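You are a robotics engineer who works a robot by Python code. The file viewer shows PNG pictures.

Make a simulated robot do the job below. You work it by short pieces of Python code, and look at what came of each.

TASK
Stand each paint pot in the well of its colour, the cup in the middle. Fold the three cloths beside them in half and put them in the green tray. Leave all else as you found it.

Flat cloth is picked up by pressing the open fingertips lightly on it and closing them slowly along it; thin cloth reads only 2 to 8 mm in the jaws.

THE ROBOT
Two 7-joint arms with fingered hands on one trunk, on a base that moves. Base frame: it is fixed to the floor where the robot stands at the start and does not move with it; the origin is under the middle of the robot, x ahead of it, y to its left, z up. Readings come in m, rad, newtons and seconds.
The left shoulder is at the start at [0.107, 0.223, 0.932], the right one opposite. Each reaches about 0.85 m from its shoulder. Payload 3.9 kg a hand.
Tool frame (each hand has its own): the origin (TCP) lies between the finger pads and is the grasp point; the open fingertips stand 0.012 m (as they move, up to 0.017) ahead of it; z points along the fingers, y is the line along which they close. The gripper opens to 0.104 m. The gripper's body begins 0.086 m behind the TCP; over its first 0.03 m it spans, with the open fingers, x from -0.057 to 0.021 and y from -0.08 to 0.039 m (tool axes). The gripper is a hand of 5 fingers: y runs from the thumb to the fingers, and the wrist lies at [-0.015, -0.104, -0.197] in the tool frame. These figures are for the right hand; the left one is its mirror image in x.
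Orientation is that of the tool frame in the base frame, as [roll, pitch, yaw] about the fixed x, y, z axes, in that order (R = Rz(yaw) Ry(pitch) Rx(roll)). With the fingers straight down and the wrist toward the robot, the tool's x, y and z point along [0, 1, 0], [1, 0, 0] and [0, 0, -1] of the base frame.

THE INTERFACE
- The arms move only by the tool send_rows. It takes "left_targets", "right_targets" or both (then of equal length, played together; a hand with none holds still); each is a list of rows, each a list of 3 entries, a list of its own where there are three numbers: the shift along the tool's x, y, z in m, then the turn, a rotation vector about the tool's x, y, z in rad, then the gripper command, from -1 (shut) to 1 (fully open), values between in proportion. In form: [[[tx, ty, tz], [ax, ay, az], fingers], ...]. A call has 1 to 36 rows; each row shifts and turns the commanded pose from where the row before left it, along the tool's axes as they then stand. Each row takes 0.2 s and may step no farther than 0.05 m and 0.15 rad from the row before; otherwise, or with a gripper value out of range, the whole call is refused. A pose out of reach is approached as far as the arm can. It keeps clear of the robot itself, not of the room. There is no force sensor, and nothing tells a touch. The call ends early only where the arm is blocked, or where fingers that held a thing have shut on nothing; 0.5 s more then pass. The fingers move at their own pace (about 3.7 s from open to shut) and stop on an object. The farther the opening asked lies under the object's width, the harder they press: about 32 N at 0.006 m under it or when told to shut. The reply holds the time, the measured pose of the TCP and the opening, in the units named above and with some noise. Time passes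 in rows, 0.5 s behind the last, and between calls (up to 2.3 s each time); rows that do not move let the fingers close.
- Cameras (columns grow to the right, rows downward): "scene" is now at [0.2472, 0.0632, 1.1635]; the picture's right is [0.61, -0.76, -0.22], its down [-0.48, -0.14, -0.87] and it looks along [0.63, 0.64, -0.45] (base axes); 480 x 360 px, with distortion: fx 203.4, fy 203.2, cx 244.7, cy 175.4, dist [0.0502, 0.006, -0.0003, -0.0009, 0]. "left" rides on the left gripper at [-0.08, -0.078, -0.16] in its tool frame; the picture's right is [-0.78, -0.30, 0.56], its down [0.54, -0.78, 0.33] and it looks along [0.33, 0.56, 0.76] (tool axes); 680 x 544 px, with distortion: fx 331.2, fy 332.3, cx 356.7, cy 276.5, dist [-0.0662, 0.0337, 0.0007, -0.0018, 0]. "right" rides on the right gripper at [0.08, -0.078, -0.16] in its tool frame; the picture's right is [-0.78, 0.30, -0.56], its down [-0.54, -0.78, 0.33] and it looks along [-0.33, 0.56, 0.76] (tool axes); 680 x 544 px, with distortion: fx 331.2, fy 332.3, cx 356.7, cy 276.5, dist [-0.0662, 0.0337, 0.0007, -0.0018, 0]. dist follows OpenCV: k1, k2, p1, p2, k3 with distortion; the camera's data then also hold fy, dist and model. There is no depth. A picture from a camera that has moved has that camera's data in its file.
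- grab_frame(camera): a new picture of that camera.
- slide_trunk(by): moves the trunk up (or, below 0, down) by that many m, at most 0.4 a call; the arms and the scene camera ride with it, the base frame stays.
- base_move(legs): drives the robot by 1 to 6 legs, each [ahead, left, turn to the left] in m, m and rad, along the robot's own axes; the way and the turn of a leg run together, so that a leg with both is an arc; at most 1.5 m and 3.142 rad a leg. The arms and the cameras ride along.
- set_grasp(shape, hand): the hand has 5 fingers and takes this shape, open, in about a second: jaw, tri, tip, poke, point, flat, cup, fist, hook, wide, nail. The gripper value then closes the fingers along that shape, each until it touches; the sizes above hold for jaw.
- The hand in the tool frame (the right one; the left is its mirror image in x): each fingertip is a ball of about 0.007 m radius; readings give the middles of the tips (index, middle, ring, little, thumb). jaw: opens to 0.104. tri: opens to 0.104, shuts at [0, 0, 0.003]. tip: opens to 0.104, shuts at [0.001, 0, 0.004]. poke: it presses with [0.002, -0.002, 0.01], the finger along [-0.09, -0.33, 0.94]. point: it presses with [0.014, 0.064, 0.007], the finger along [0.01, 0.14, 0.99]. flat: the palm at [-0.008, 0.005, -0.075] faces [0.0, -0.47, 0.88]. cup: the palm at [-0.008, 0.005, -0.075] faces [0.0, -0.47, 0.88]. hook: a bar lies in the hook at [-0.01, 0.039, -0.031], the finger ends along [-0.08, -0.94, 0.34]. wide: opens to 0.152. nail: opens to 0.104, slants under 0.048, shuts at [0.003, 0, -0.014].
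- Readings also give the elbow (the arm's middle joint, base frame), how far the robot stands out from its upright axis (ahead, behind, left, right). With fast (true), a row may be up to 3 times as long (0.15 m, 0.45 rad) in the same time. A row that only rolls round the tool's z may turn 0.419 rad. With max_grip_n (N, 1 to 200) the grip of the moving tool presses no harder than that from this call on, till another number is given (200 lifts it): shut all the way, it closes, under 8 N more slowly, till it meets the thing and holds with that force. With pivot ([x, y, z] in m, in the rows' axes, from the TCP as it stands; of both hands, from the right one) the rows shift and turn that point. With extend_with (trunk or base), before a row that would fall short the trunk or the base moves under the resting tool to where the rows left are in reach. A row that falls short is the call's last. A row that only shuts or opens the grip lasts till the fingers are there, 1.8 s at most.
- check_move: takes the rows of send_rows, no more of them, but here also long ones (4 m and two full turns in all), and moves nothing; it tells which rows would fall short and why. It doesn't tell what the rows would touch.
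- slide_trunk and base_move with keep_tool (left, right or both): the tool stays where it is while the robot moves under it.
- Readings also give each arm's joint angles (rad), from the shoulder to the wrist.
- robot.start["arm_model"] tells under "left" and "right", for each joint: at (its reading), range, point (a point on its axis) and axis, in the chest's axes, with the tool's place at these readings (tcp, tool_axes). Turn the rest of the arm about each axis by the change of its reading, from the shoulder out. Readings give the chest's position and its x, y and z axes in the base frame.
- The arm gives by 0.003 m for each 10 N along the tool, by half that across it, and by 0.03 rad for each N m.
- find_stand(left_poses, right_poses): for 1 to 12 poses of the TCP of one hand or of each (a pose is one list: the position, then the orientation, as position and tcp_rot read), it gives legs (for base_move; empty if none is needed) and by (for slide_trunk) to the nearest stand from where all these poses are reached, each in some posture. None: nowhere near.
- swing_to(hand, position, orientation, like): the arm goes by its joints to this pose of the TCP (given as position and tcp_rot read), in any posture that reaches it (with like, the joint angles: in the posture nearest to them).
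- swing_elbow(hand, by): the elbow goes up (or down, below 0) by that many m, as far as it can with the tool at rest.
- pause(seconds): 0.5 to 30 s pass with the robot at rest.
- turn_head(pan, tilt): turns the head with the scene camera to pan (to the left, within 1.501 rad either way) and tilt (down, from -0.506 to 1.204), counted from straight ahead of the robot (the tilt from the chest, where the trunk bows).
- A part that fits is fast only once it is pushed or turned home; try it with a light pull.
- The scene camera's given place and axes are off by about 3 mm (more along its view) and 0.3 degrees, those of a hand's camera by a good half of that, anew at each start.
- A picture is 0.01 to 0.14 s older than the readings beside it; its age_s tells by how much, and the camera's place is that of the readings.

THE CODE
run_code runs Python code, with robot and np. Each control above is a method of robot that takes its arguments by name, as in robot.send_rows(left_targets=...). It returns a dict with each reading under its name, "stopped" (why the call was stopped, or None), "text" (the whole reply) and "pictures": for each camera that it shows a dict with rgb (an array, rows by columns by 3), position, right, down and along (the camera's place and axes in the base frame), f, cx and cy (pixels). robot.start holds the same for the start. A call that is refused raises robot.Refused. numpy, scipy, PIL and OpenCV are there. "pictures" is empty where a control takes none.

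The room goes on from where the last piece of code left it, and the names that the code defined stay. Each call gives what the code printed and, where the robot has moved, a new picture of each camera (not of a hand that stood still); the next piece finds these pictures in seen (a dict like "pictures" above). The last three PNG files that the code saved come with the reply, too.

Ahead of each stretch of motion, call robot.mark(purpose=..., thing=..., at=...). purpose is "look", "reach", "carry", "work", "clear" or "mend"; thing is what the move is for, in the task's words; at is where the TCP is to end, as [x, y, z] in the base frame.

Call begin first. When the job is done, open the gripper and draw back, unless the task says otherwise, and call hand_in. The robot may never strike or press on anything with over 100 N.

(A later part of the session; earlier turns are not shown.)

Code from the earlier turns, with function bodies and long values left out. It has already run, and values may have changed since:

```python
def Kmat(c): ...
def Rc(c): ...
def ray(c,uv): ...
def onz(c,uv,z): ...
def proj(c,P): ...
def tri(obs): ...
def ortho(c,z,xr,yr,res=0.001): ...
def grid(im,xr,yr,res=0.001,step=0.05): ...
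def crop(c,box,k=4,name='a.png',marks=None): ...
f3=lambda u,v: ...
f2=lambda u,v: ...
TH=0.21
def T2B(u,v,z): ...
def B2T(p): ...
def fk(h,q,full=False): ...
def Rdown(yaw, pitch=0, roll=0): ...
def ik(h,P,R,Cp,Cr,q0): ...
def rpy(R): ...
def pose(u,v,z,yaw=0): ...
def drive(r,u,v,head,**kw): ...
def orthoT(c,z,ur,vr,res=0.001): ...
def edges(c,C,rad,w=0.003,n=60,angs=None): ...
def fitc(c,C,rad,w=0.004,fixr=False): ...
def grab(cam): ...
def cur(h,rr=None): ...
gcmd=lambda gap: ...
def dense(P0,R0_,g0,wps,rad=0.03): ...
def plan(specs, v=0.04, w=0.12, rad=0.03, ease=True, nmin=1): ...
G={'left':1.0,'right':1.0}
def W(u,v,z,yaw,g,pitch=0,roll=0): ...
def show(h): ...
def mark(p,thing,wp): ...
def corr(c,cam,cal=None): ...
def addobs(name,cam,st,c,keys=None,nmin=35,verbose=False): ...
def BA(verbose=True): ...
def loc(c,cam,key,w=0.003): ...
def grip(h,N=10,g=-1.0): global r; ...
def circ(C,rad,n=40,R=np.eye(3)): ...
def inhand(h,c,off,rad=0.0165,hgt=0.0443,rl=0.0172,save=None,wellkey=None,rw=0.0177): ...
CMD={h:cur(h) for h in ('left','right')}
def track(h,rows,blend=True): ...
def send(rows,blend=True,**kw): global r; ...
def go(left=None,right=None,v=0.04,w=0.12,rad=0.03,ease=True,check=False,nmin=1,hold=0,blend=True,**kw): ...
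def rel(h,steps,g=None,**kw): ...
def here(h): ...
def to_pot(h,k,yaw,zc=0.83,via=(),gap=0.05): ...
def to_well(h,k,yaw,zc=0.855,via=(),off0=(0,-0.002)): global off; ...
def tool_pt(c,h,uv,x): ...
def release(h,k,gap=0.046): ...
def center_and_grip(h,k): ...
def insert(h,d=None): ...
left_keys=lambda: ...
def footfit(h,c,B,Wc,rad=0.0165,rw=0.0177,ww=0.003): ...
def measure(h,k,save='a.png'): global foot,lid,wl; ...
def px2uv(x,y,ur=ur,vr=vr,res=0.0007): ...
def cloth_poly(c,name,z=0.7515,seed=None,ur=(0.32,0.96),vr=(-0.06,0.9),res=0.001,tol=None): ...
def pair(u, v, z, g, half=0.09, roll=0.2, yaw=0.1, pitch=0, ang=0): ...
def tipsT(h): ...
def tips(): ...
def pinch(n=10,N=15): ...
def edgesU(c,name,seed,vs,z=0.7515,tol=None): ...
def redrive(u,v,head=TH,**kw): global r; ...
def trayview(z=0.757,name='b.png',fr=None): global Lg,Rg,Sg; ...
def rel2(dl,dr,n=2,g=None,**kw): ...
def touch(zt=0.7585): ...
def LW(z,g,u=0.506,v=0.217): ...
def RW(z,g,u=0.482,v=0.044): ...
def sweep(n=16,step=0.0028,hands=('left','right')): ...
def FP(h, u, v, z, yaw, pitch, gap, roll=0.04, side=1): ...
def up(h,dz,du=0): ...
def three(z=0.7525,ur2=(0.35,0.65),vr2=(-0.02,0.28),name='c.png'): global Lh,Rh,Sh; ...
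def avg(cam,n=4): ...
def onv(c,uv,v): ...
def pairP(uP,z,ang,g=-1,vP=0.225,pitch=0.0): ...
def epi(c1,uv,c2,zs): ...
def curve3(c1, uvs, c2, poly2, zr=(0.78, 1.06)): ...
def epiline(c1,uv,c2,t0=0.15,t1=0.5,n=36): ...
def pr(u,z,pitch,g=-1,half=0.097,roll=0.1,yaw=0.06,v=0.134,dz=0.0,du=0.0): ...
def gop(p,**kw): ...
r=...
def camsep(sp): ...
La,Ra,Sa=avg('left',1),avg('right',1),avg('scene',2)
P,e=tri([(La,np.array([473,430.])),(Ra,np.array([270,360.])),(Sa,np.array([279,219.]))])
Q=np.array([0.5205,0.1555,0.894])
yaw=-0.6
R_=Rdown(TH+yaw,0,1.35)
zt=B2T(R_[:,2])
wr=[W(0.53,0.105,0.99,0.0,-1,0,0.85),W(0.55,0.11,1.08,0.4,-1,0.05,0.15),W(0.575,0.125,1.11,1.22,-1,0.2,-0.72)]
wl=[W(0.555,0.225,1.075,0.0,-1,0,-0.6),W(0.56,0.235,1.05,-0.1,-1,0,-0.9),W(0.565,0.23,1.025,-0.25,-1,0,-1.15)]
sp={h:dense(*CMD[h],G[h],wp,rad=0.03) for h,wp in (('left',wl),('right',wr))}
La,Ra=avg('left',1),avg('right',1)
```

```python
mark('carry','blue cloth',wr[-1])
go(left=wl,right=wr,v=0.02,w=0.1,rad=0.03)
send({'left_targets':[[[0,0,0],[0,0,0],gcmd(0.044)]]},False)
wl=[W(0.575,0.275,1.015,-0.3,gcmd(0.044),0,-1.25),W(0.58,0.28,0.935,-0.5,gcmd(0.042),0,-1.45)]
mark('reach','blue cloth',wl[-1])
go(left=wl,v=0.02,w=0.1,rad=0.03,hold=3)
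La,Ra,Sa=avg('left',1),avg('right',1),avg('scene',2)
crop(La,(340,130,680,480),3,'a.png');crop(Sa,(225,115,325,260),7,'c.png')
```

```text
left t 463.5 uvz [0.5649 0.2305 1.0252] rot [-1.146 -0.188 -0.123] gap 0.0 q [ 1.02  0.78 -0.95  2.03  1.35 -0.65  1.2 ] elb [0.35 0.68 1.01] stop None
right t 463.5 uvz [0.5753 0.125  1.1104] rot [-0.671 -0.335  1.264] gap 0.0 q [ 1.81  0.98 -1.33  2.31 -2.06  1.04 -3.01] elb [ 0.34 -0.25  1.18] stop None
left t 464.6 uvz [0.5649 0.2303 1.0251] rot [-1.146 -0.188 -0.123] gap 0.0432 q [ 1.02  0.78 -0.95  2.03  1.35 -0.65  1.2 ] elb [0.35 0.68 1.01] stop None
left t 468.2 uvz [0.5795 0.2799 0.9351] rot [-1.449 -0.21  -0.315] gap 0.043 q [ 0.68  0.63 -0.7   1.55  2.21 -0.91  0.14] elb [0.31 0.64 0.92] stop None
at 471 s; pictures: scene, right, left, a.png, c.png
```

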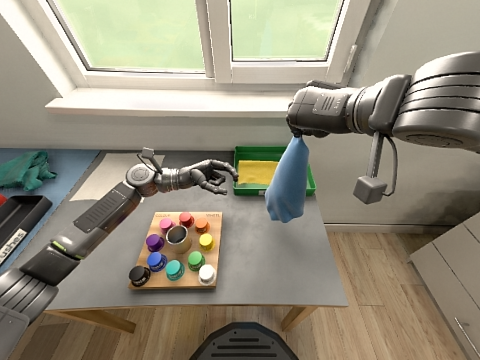

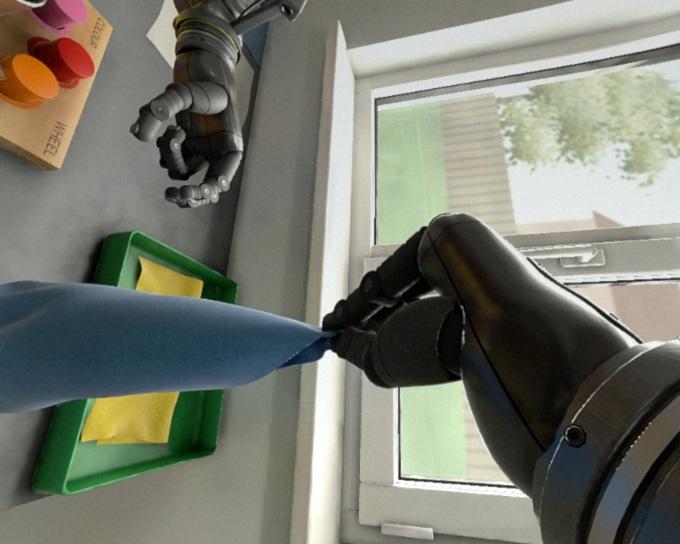

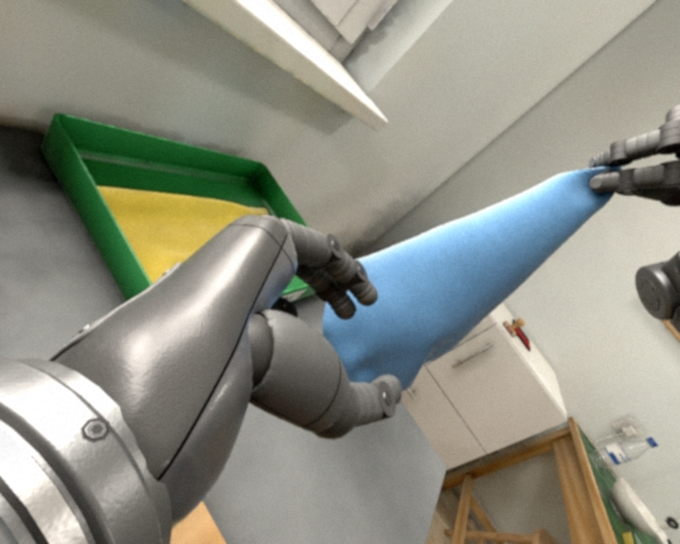

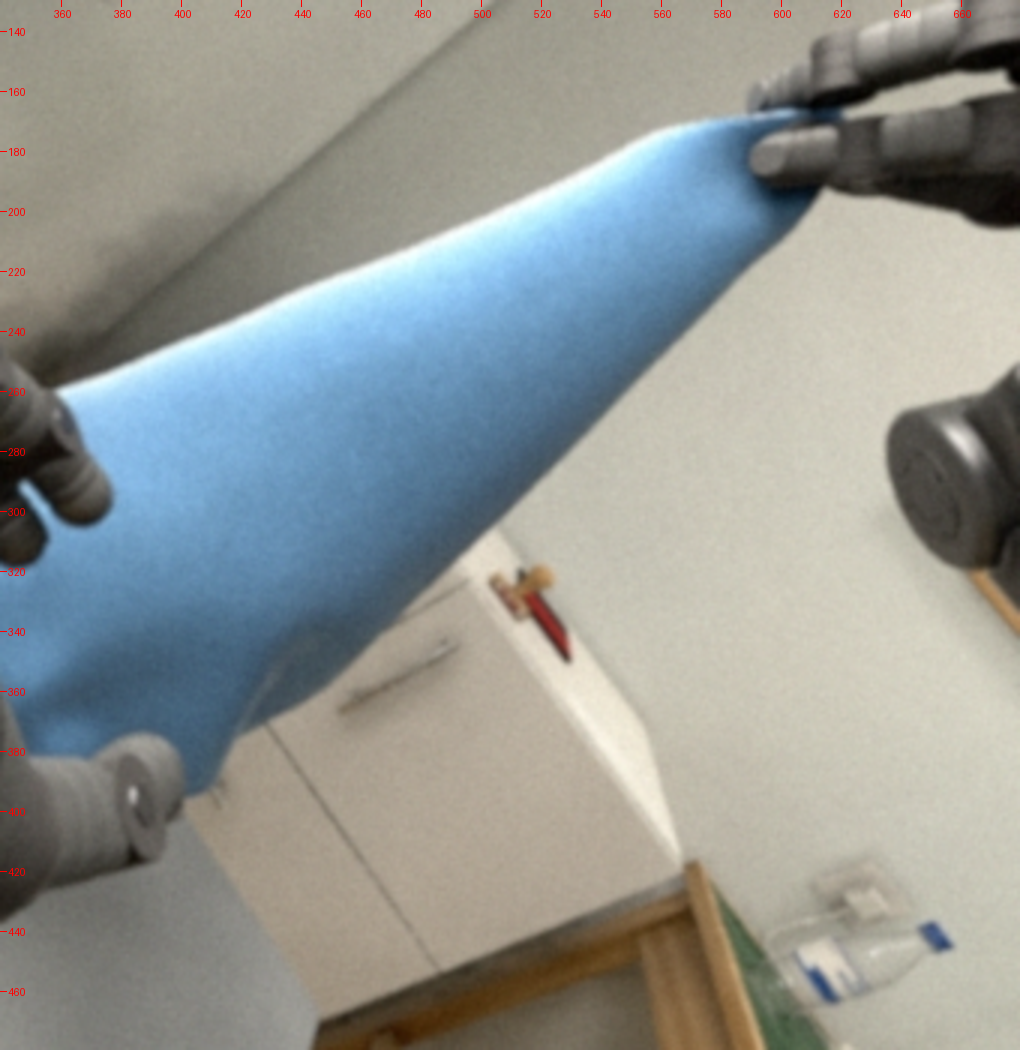

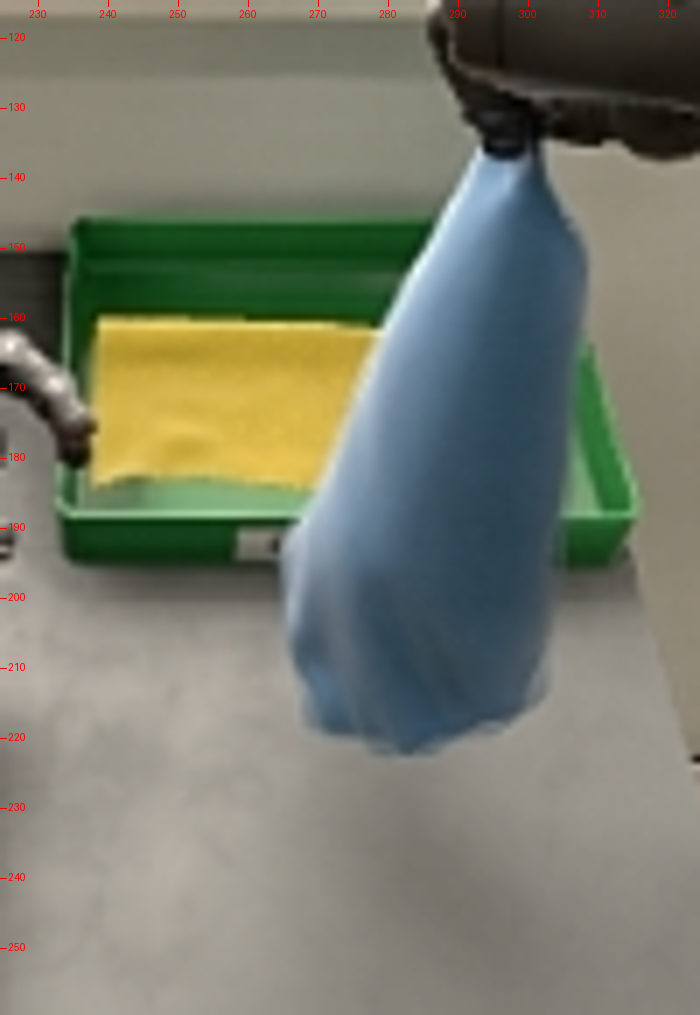

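```python
def Rcone(c,th):
    # right tool axes for a corner whose finger side faces azimuth c (table frame), diagonal tilted th from straight down
    c=np.radians(c)+TH;th=np.radians(th)
    ch=np.array([np.cos(c),np.sin(c),0]);s=np.array([-np.sin(c),np.cos(c),0]);Z=np.array([0,0,1.])
    d=np.sin(th)*ch-np.cos(th)*Z;n=np.cos(th)*ch+np.sin(th)*Z
    return np.stack([(d+s)/2**.5,n,(d-s)/2**.5],1)
def quiet(**kw):
    import io,contextlib
    with contextlib.redirect_stdout(io.StringIO()) as f: ok=go(check=True,**kw)
    return ok,f.getvalue()
for pos in ((0.60,0.15,1.11),(0.56,0.25,1.11)):
  for th in (0,30,60):
    print(pos,th,[(c,quiet(right=[(T2B(*pos),Rcone(c,th),-1)],v=0.03,w=0.14)[0]) for c in (90,110,130,150,170)])
crop(Ra,(230,270,410,410),5,'b.png')
```

```text
(0.6, 0.15, 1.11) 0 [(90, False), (110, False), (130, False), (150, False), (170, False)]
(0.6, 0.15, 1.11) 30 [(90, True), (110, True), (130, False), (150, False), (170, False)]
(0.6, 0.15, 1.11) 60 [(90, True), (110, True), (130, True), (150, False), (170, False)]
(0.56, 0.25, 1.11) 0 [(90, True), (110, True), (130, False), (150, False), (170, False)]
(0.56, 0.25, 1.11) 30 [(90, True), (110, True), (130, True), (150, False), (170, False)]
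(0.56, 0.25, 1.11) 60 [(90, True), (110, True), (130, True), (150, True), (170, False)]
at 471 s; pictures: scene, b.png
```

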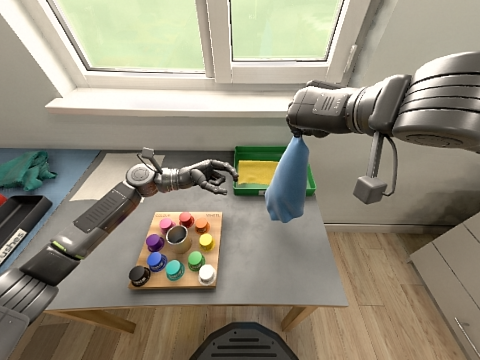

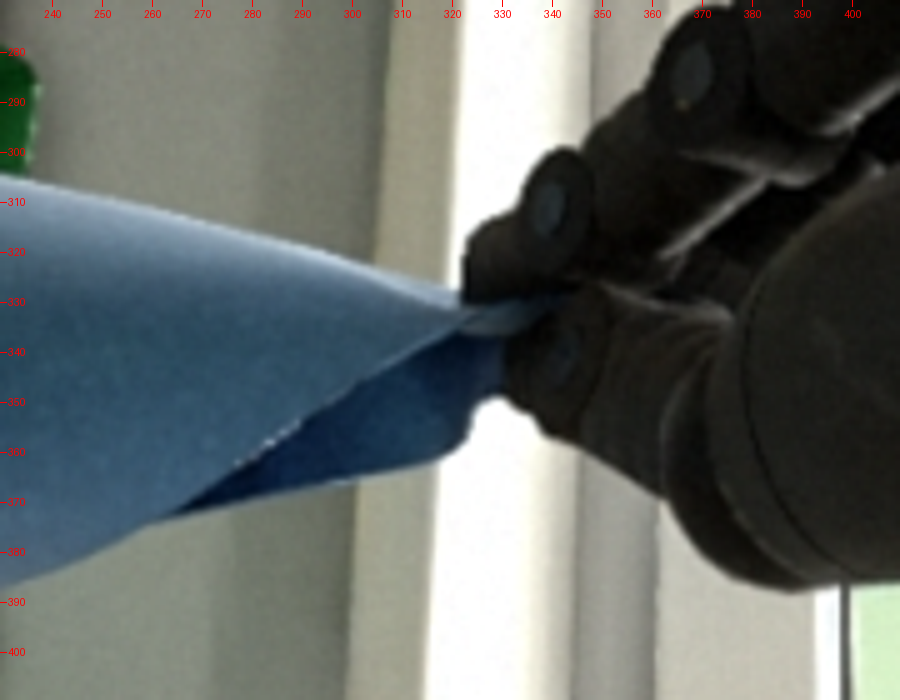

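```python
back=pair(0.62,0.134,1.04,-1,0.097,0.1,0.12,0.2)[1]
for pos in ((0.58,0.21,1.12),(0.55,0.21,1.12)):
  for th in (60,75):
    out=[]
    for c in (140,150,160,170):
        w_=(T2B(*pos),Rcone(c,th),-1)
        out.append((c,quiet(right=[w_],v=0.03,w=0.1)[0],quiet(right=[w_,back],v=0.03,w=0.14,rad=0.001)[0]))
    print(pos,th,out,B2T(w_[0]+w_[1]@np.array([0.08,-0.078,-0.16])),B2T(w_[0]+w_[1]@np.array([-0.015,-0.104,-0.197])))
```

```text
(0.58, 0.21, 1.12) 60 [(140, True, True), (150, False, False), (160, False, False), (170, False, False)] [0.6372 0.0276 1.0807] [0.7367 0.0517 1.1049]
(0.58, 0.21, 1.12) 75 [(140, True, True), (150, True, True), (160, False, False), (170, False, False)] [0.6242 0.0299 1.0593] [0.7268 0.0534 1.0583]
(0.55, 0.21, 1.12) 60 [(140, True, True), (150, False, False), (160, False, False), (170, False, False)] [0.6072 0.0276 1.0807] [0.7067 0.0517 1.1049]
(0.55, 0.21, 1.12) 75 [(140, True, True), (150, True, False), (160, False, False), (170, False, False)] [0.5942 0.0299 1.0593] [0.6968 0.0534 1.0583]
at 471 s; pictures: scene
```

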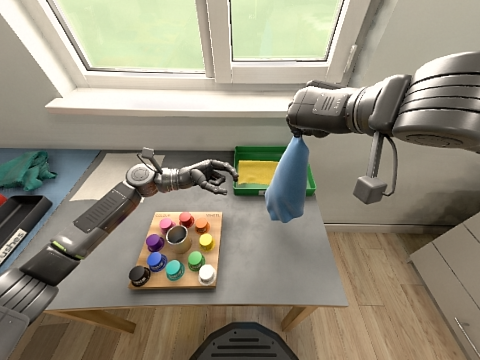

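```python
wr=[(T2B(0.59,0.19,1.115),Rcone(148,72),-1)]
wl=[W(0.69,0.30,0.955,-0.95,gcmd(0.042),0,-1.45)]
mark('reach','blue cloth',wl[-1])
go(left=wl,right=wr,v=0.018,w=0.085,hold=4)
La,Ra,Sa=avg('left',1),avg('right',1),avg('scene',2)
crop(La,(300,100,680,480),3,'a.png');crop(Sa,(205,115,325,260),7,'c.png')
```

```text
25 left hand would fall short: row 17, 18, 19, 20 (row 17: the arm is stretched; short by 0.004 m and 0.017 rad; the last pose is in reach with the trunk moved by -0.15 m; with extend_with the robot looks for a place from which the rows are in reach)
right hand would fall short: row 5, 6, 7 (row 5: joint 3, 7 at its end (1 is at the shoulder); short by 0.002 m and 0.052 rad; another posture of the arm reaches the last pose; with extend_with the robot looks for a place from which the rows are in reach)
left 
Traceback (most recent call last):
  File "code150", line 4, in <module>
    go(left=wl,right=wr,v=0.018,w=0.085,hold=4)
    ~~^^^^^^^^^^^^^^^^^^^^^^^^^^^^^^^^^^^^^^^^^
  File "code26", line 28, in go
    if not check: raise RuntimeError('not in reach')
                  ^^^^^^^^^^^^^^^^^^^^^^^^^^^^^^^^^^
RuntimeError: not in reach
at 471 s; pictures: scene
```

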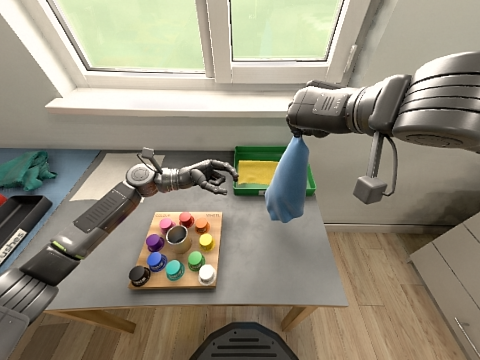

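```python
for pos,c,th in (((0.555,0.21,1.12),145,72),((0.555,0.21,1.12),150,75),((0.555,0.23,1.12),150,72)):
    wr=[(T2B(0.565,0.165,1.115),Rcone(100,45),-1),(T2B(*pos),Rcone(c,th),-1)]
    wl=[W(0.645,0.31,0.955,-0.8,gcmd(0.042),0,-1.45)]
    print(pos,c,th,quiet(left=wl,right=wr,v=0.018,w=0.085,hold=4)[1][:200],quiet(right=wr+[wr[0],back],v=0.04,w=0.145,rad=0.001)[0])
```

```text
(0.555, 0.21, 1.12) 145 72 26 every row is in reach
left 
 True
(0.555, 0.21, 1.12) 150 75 27 every row is in reach
left 
 True
(0.555, 0.23, 1.12) 150 72 26 every row is in reach
left 
 True
at 471 s; pictures: scene
```

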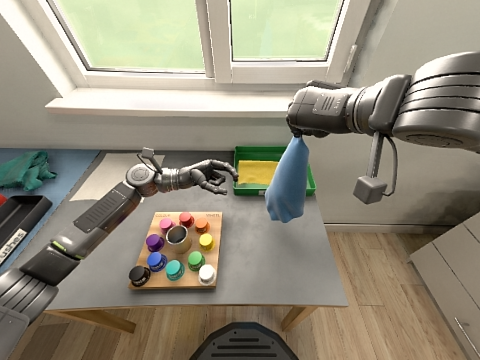

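```python
wr=[(T2B(0.565,0.165,1.115),Rcone(100,45),-1),(T2B(0.555,0.21,1.12),Rcone(150,74),-1)]
wl=[W(0.645,0.31,0.955,-0.8,gcmd(0.042),0,-1.45)]
mark('reach','blue cloth',wl[-1])
go(left=wl,right=wr,v=0.018,w=0.085,hold=4)
La,Ra,Sa=avg('left',1),avg('right',1),avg('scene',2)
crop(La,(300,100,680,480),3,'a.png');crop(Sa,(195,125,325,270),7,'c.png')
```

```text
left t 476.3 uvz [0.645  0.3104 0.9554] rot [-1.452 -0.205 -0.614] gap 0.043 q [ 1.06  0.38 -0.75  0.81  2.27 -1.52 -0.07] elb [0.41 0.57 0.98] stop None
right t 476.3 uvz [0.5551 0.2107 1.1199] rot [ 0.05  -1.372  1.975] gap 0.0 q [ 1.78  0.65 -2.03  1.46 -2.43 -1.4  -2.28] elb [ 0.42 -0.17  1.17] stop None
at 477 s; pictures: scene, right, left, a.png, c.png
```

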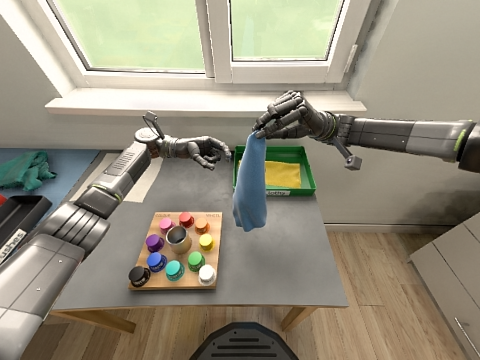

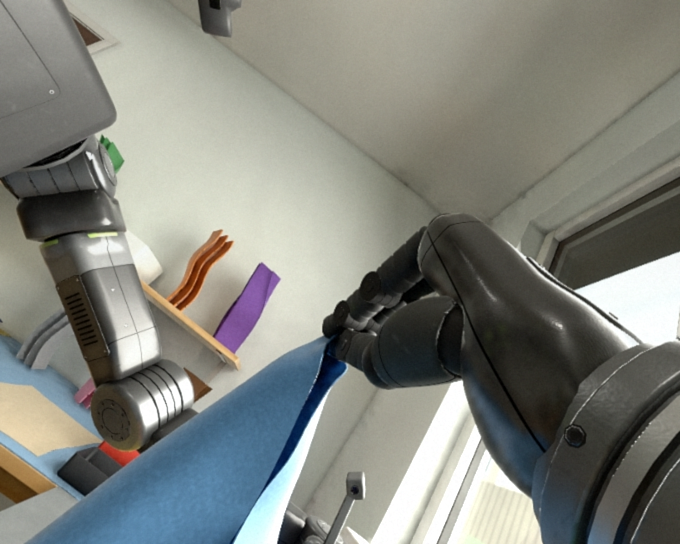

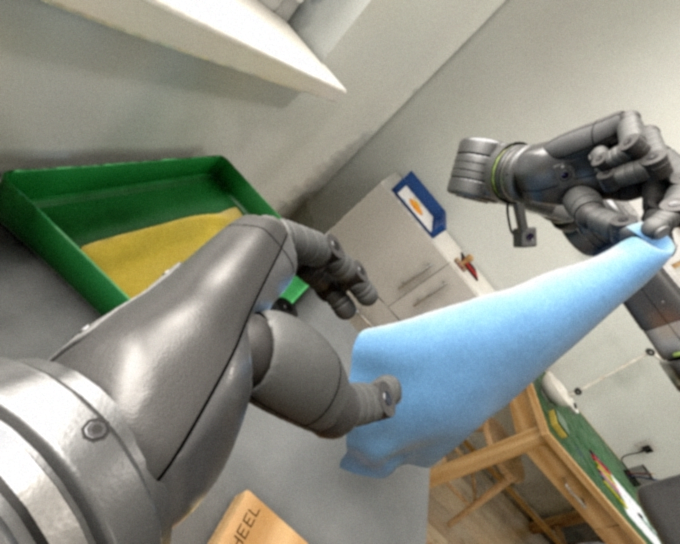

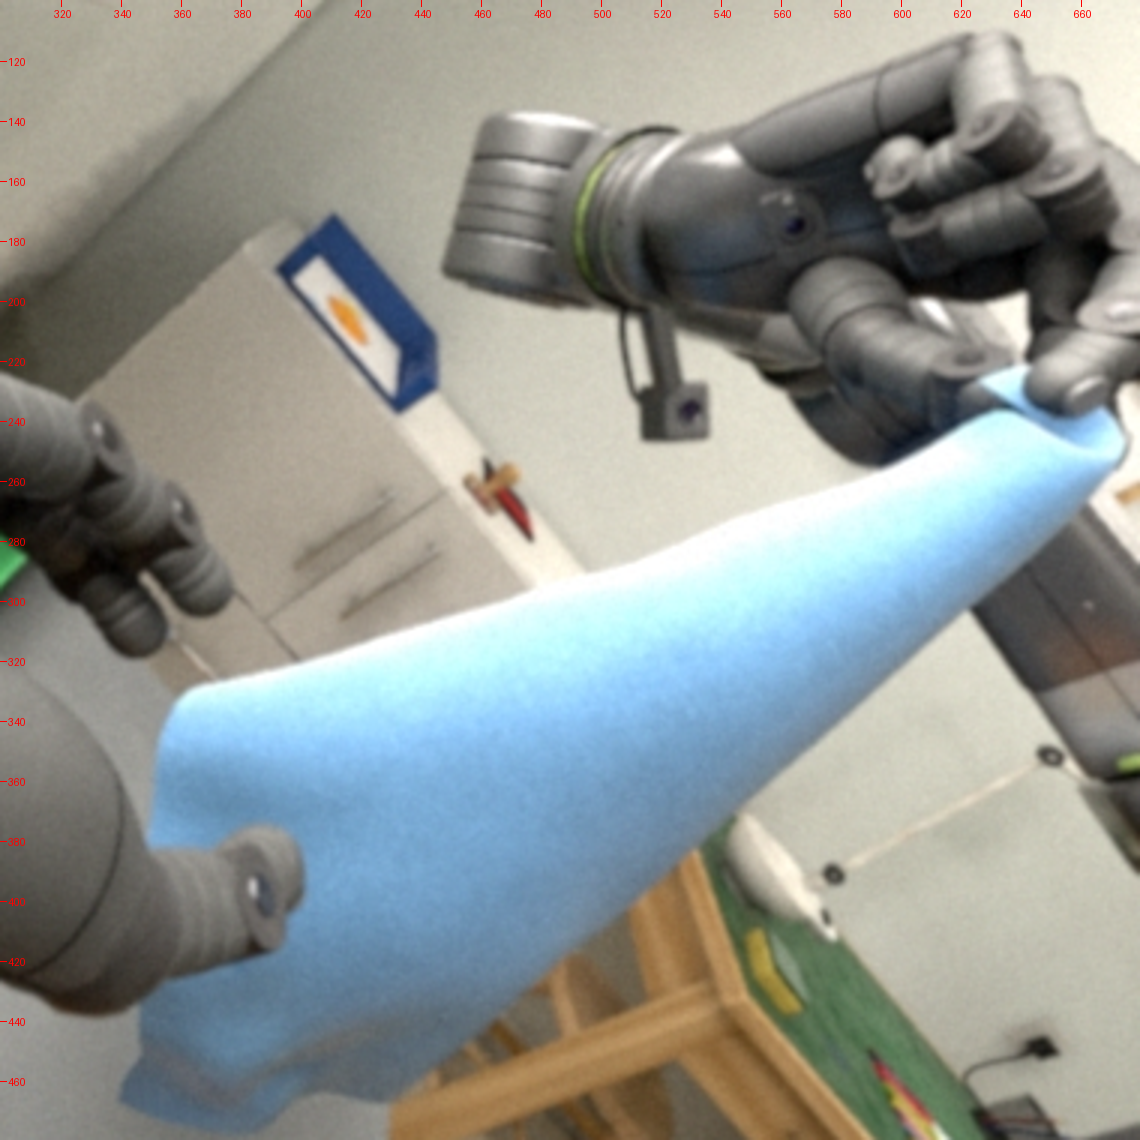

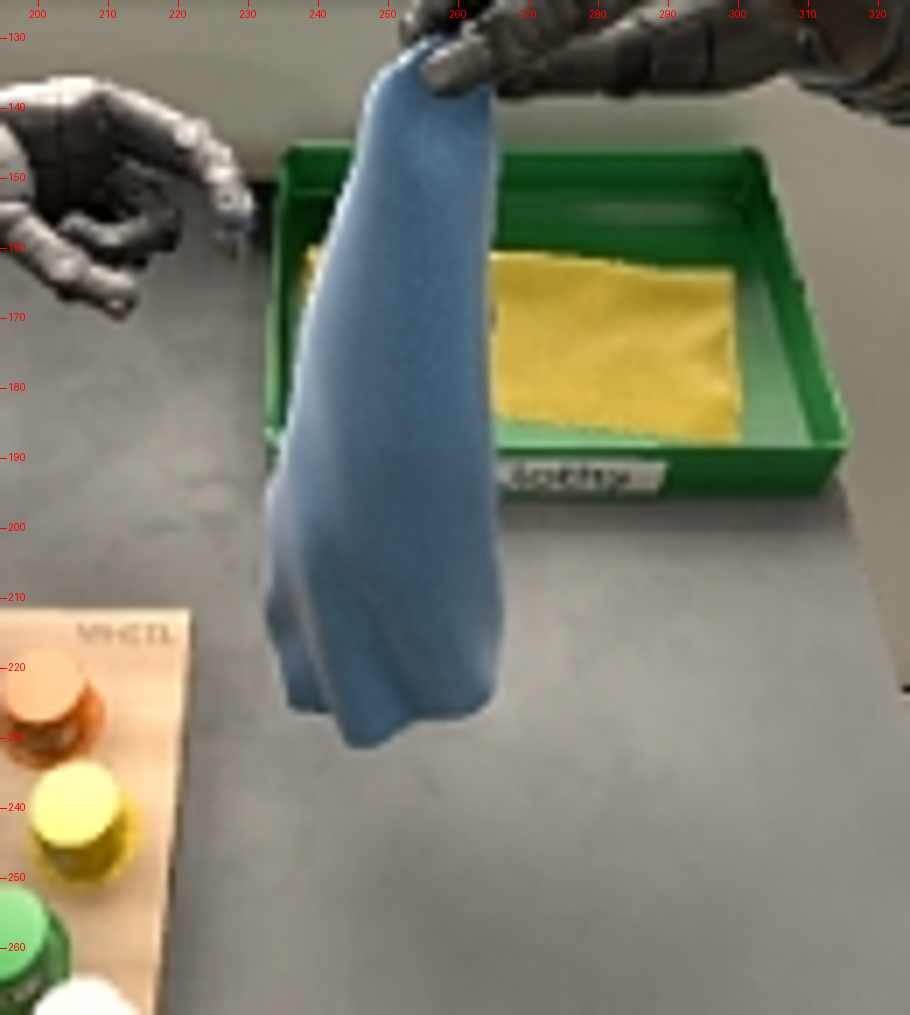

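```python
print(r['right_fingertips'])
crop(Ra,(200,290,400,544),4,'b.png');crop(La,(590,180,680,290),9,'a.png')
mid=(T2B(0.57,0.16,1.115),Rcone(100,45),-1)
for yaw,pi,ro in ((-0.3,0.5,0.1),(-0.6,0.6,0.1),(-0.6,0.9,0.0),(0.2,0.2,-0.5),(0.0,0.5,-0.4),(-0.9,0.6,0.2)):
    w_=W(0.58,0.10,1.11,yaw,-1,pi,ro);d=B2T(w_[1]@np.array([1,0,1]))/2**.5
    print(yaw,pi,ro,np.degrees(np.arctan2(d[1],d[0])).round(),np.degrees(np.arccos(-d[2])).round(),quiet(right=[mid,w_],v=0.03,w=0.12)[1][:150],B2T(w_[0]+w_[1]@np.array([0.08,-0.078,-0.16])))
```

```text
[[0.0094, 0.0, 0.0025], [-0.0087, -0.0023, 0.0035], [-0.0254, -0.004, -0.0663], [-0.0371, -0.0051, -0.0709], [0.0016, -0.0054, 0.0033]]
-0.3 0.5 0.1 51.0 56.0 24 every row is in reach
right 
 [0.4568 0.2047 1.2193]
-0.6 0.6 0.1 31.0 59.0 26 right hand would fall short: row 16, 17, 18, 19, 20, 21, 22, 23, 24, 25 (row 16: joint 4, 5 at its end (1 is at the shoulder); short by 0.003 m and [0.4849 0.2422 1.2039]
-0.6 0.9 0.0 18.0 64.0 25 right hand would fall short: row 15, 16, 17, 18, 19, 20, 21, 22, 23, 24 (row 15: joint 4, 5 at its end (1 is at the shoulder); short by 0.003 m and [0.4817 0.2642 1.1484]
0.2 0.2 -0.5 67.0 20.0 23 every row is in reach
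right 
 [0.456  0.2248 1.1945]
0.0 0.5 -0.4 40.0 36.0 23 every row is in reach
right 
 [0.4558 0.236  1.1746]
-0.9 0.6 0.2 18.0 63.0 28 right hand would fall short: row 16, 17, 18, 19, 20, 21, 22, 23, 24, 25, 26, 27 (row 16: joint 4, 5 at its end (1 is at the shoulder); short by 0.0 [0.5159 0.2558 1.2085]
at 477 s; pictures: scene, b.png, a.png
```

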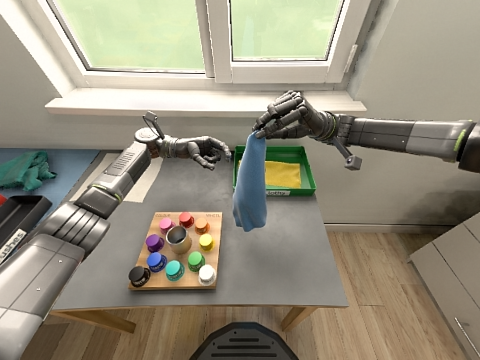

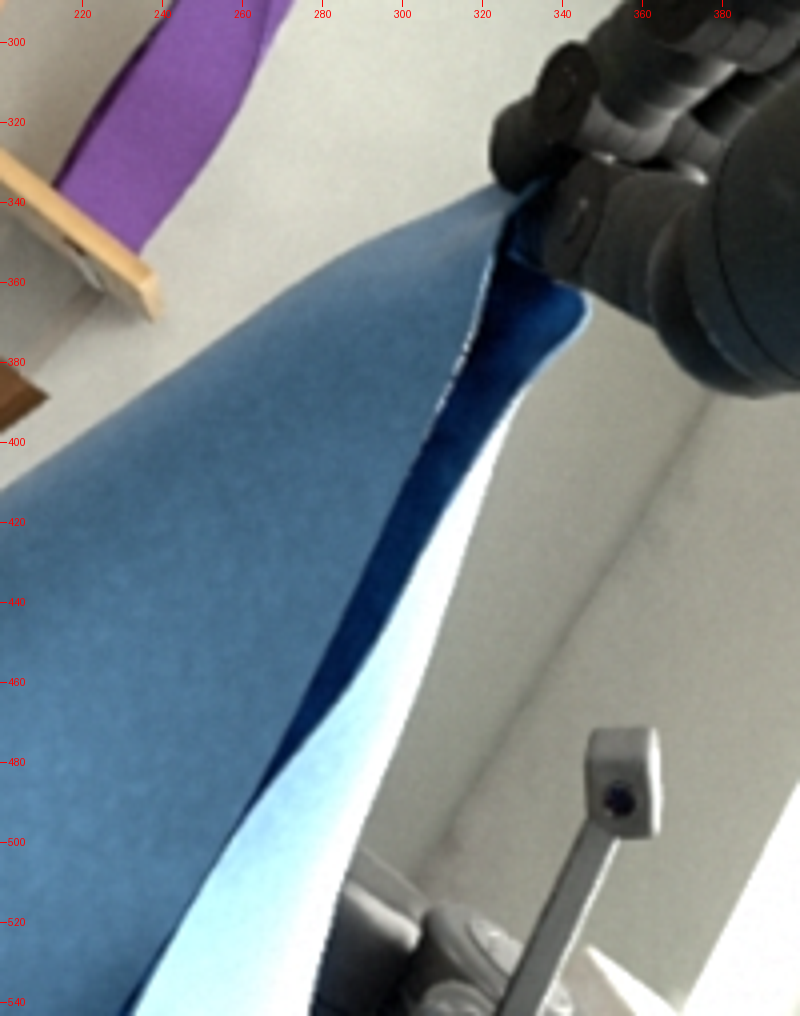

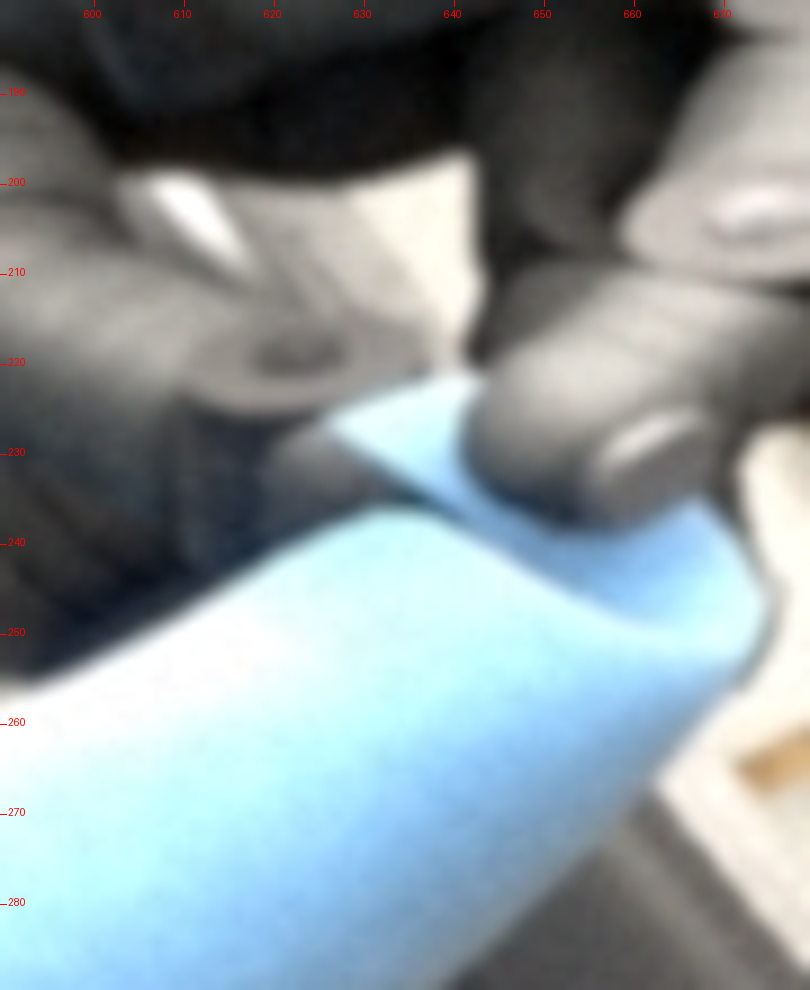

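```python
wr=[mid,W(0.575,0.10,1.115,0.0,-1,0.5,-0.4)]
wl=[W(0.60,0.33,0.95,-0.4,gcmd(0.042),0,-1.45),W(0.525,0.25,0.94,0.15,gcmd(0.042),0,-1.45)]
mark('reach','blue cloth',wl[-1])
go(left=wl,right=wr,v=0.02,w=0.1,hold=4)
La,Ra,Sa=avg('left',1),avg('right',1),avg('scene',2)
crop(La,(300,100,680,480),3,'a.png');crop(Sa,(225,115,355,260),7,'c.png')
```

```text
left t 483.9 uvz [0.5255 0.2502 0.94  ] rot [-1.446 -0.205  0.33 ] gap 0.043 q [ 1.18  0.94 -1.78  2.24  2.36  0.65  0.23] elb [0.33 0.71 1.04] stop None
right t 483.9 uvz [0.575  0.1005 1.1158] rot [-0.284 -0.572 -0.024] gap 0.0 q [ 1.99  0.55 -1.56  2.27 -2.36  2.02 -1.71] elb [ 0.42 -0.14  1.24] stop None
at 486 s; pictures: scene, right, left, a.png, c.png
```

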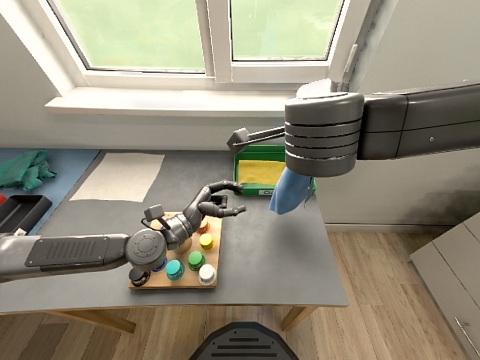

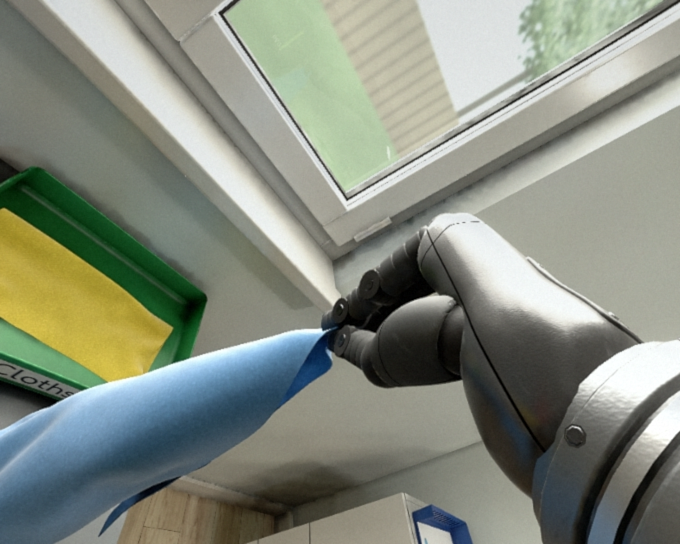

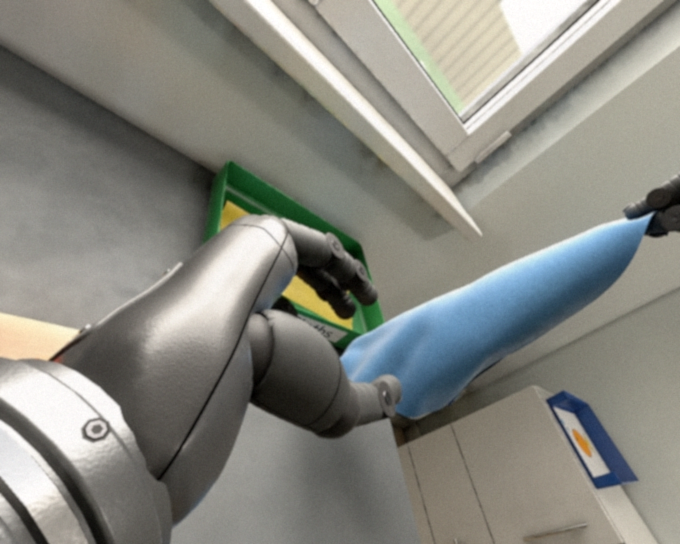

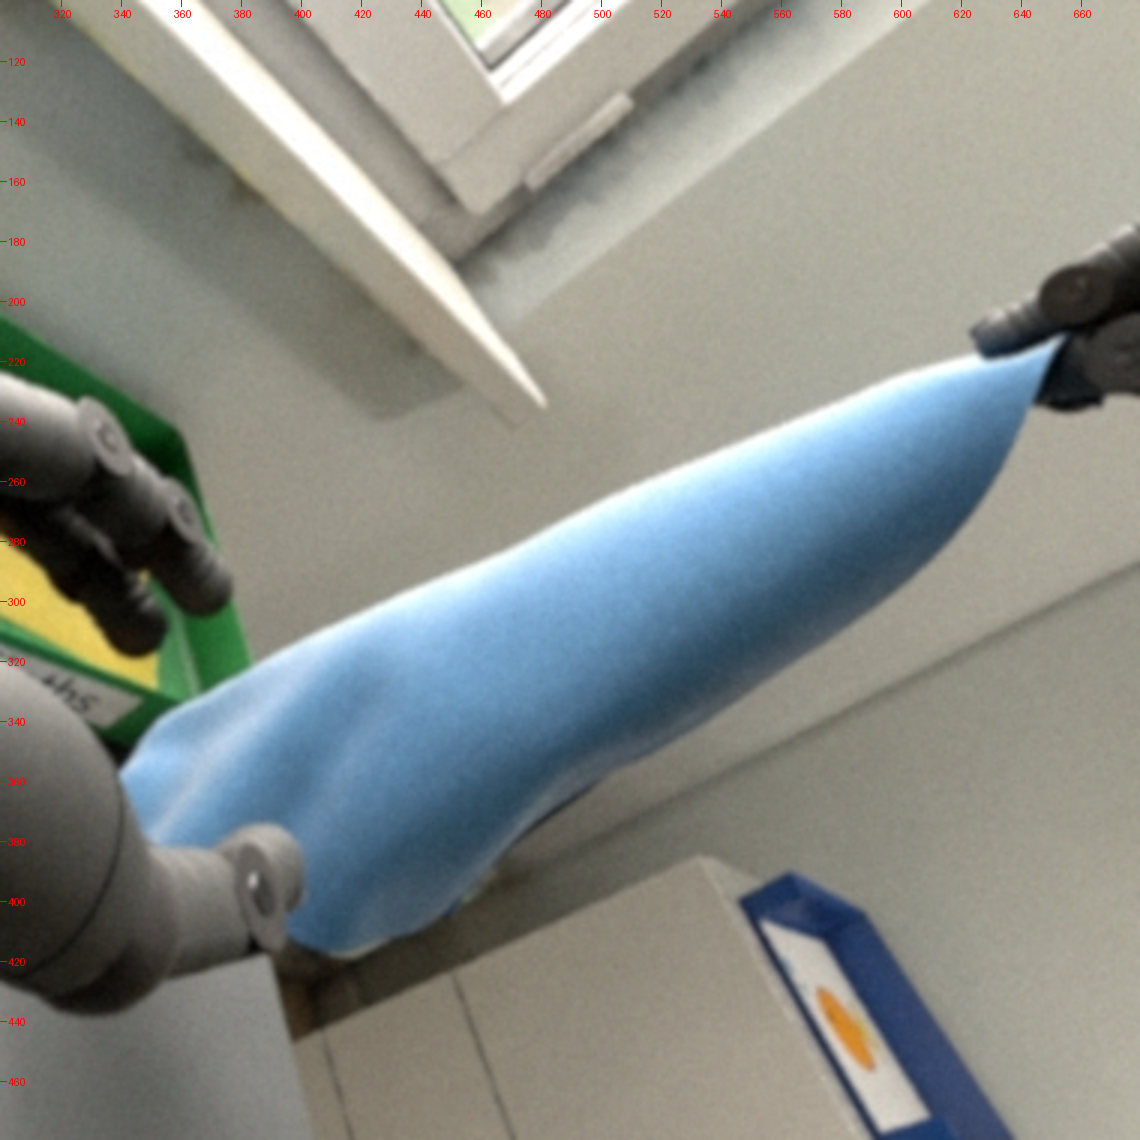

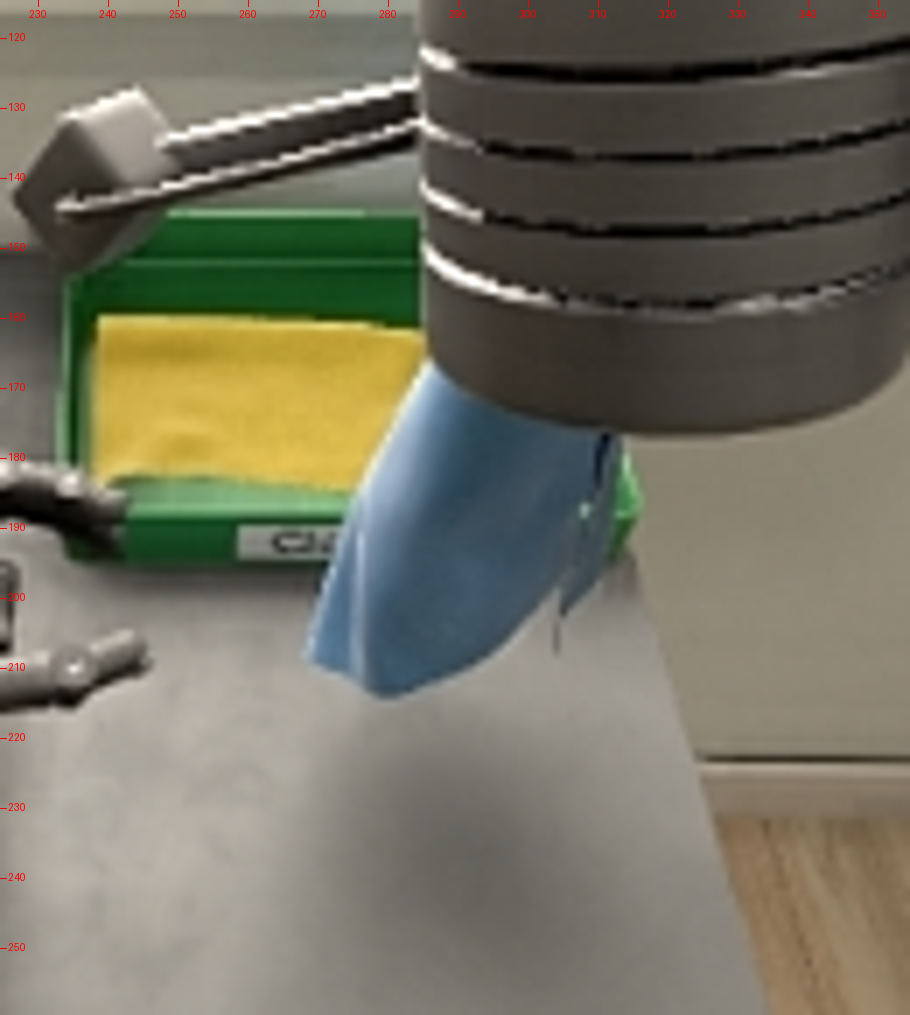

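```python
La,Ra,Sa=avg('left',1),avg('right',2),avg('scene',3)
crop(Ra,(60,420,260,544),6,'b.png');crop(Sa,(280,165,325,220),16,'c.png')
P,e=tri([(Ra,np.array([100,535.])),(Sa,np.array([304,208.]))]);print(B2T(P),e,proj(La,P))
for u_,yaw,pi,ro in ((0.67,-0.3,0.4,-0.55),(0.67,-0.2,0.5,-0.55),(0.67,-0.45,0.5,-0.45),(0.70,-0.45,0.4,-0.6),(0.67,-0.1,0.4,-0.7)):
    w_=W(u_,0.10,1.135,yaw,-1,pi,ro)
    print(u_,yaw,pi,ro,quiet(right=[w_],v=0.02,w=0.08)[1][:170])
for yaw in (0.5,0.8,1.1):
    print(yaw,quiet(left=[W(0.58,0.16,0.94,yaw,0,0,-1.45),W(0.65,0.09,0.94,yaw,0,0,-1.45)])[1][:150])
```

```text
[0.5295 0.0777 0.8936] [2.6, 0.5] [446.8927 404.3168]
0.67 -0.3 0.4 -0.55 7 every row is in reach
right 

0.67 -0.2 0.5 -0.55 7 every row is in reach
right 

0.67 -0.45 0.5 -0.45 8 every row is in reach
right 

0.7 -0.45 0.4 -0.6 9 every row is in reach
right 

0.67 -0.1 0.4 -0.7 7 every row is in reach
right 

0.5 7 every row is in reach
left 

0.8 10 every row is in reach
left 

1.1 12 every row is in reach
left
at 486 s; pictures: scene, b.png, c.png
```

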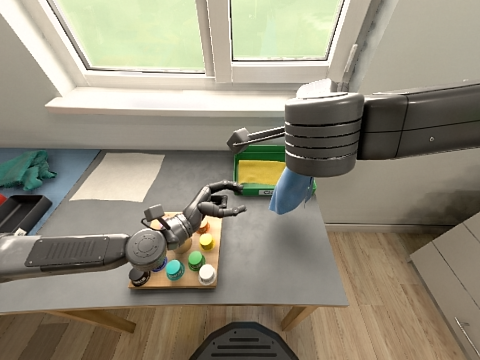

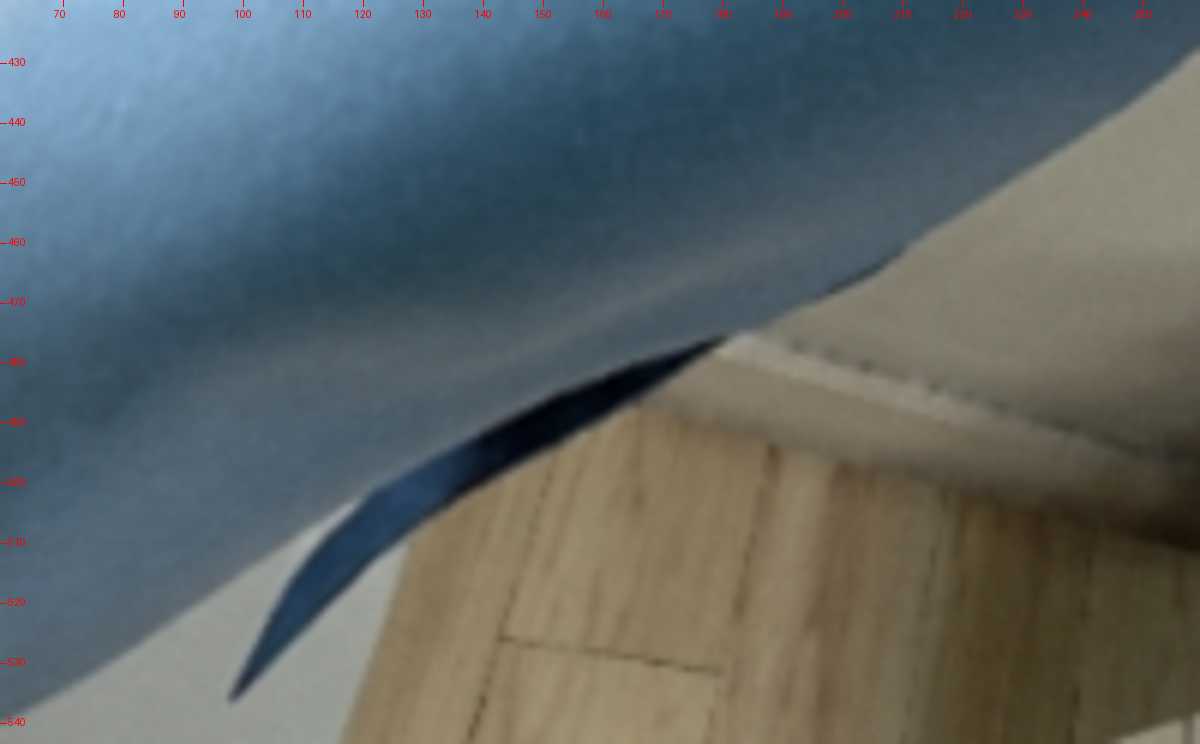

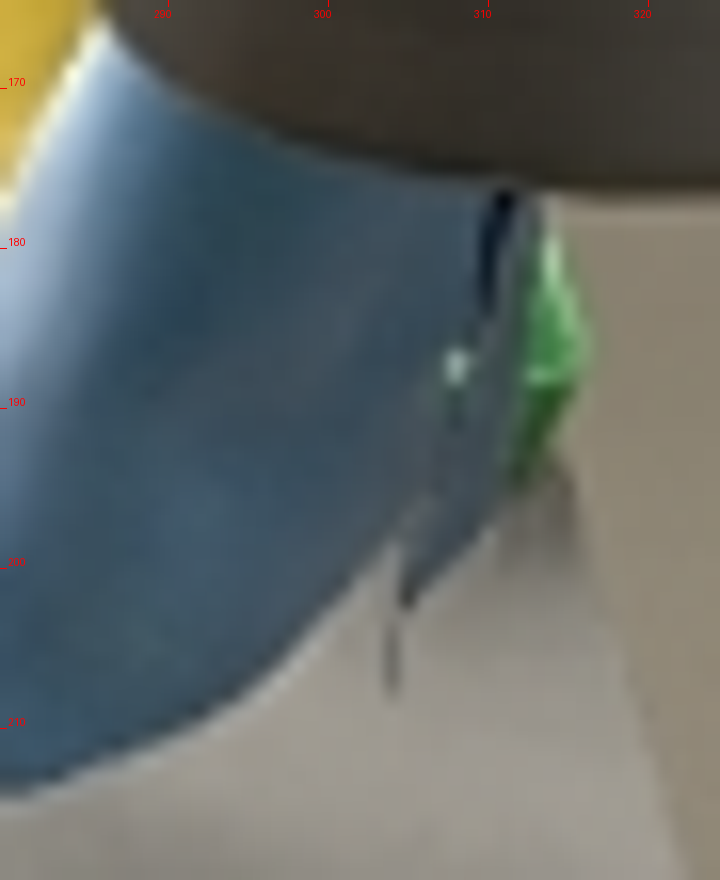

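```python
wr=[W(0.69,0.11,1.14,-0.45,-1,0.4,-0.6)]
wl=[W(0.585,0.19,0.945,0.6,gcmd(0.04),0,-1.45)]
mark('reach','blue cloth',wl[-1])
go(left=wl,right=wr,v=0.014,w=0.06,hold=4)
La,Ra,Sa=avg('left',1),avg('right',1),avg('scene',2)
crop(La,(300,150,680,480),3,'a.png');crop(Sa,(235,115,335,220),9,'c.png')
```

```text
left t 489.3 uvz [0.5851 0.19   0.9451] rot [-1.442 -0.205  0.779] gap 0.041 q [ 1.12  0.48 -1.7   2.12  2.64  1.36 -0.03] elb [0.4  0.6  0.99] stop None
right t 489.3 uvz [0.6902 0.111  1.14  ] rot [-0.515 -0.511 -0.434] gap 0.0 q [ 2.17  0.07 -1.97  1.33 -2.04  1.94 -1.81] elb [0.43 0.01 1.3 ] stop None
at 492 s; pictures: scene, right, left, a.png, c.png
```

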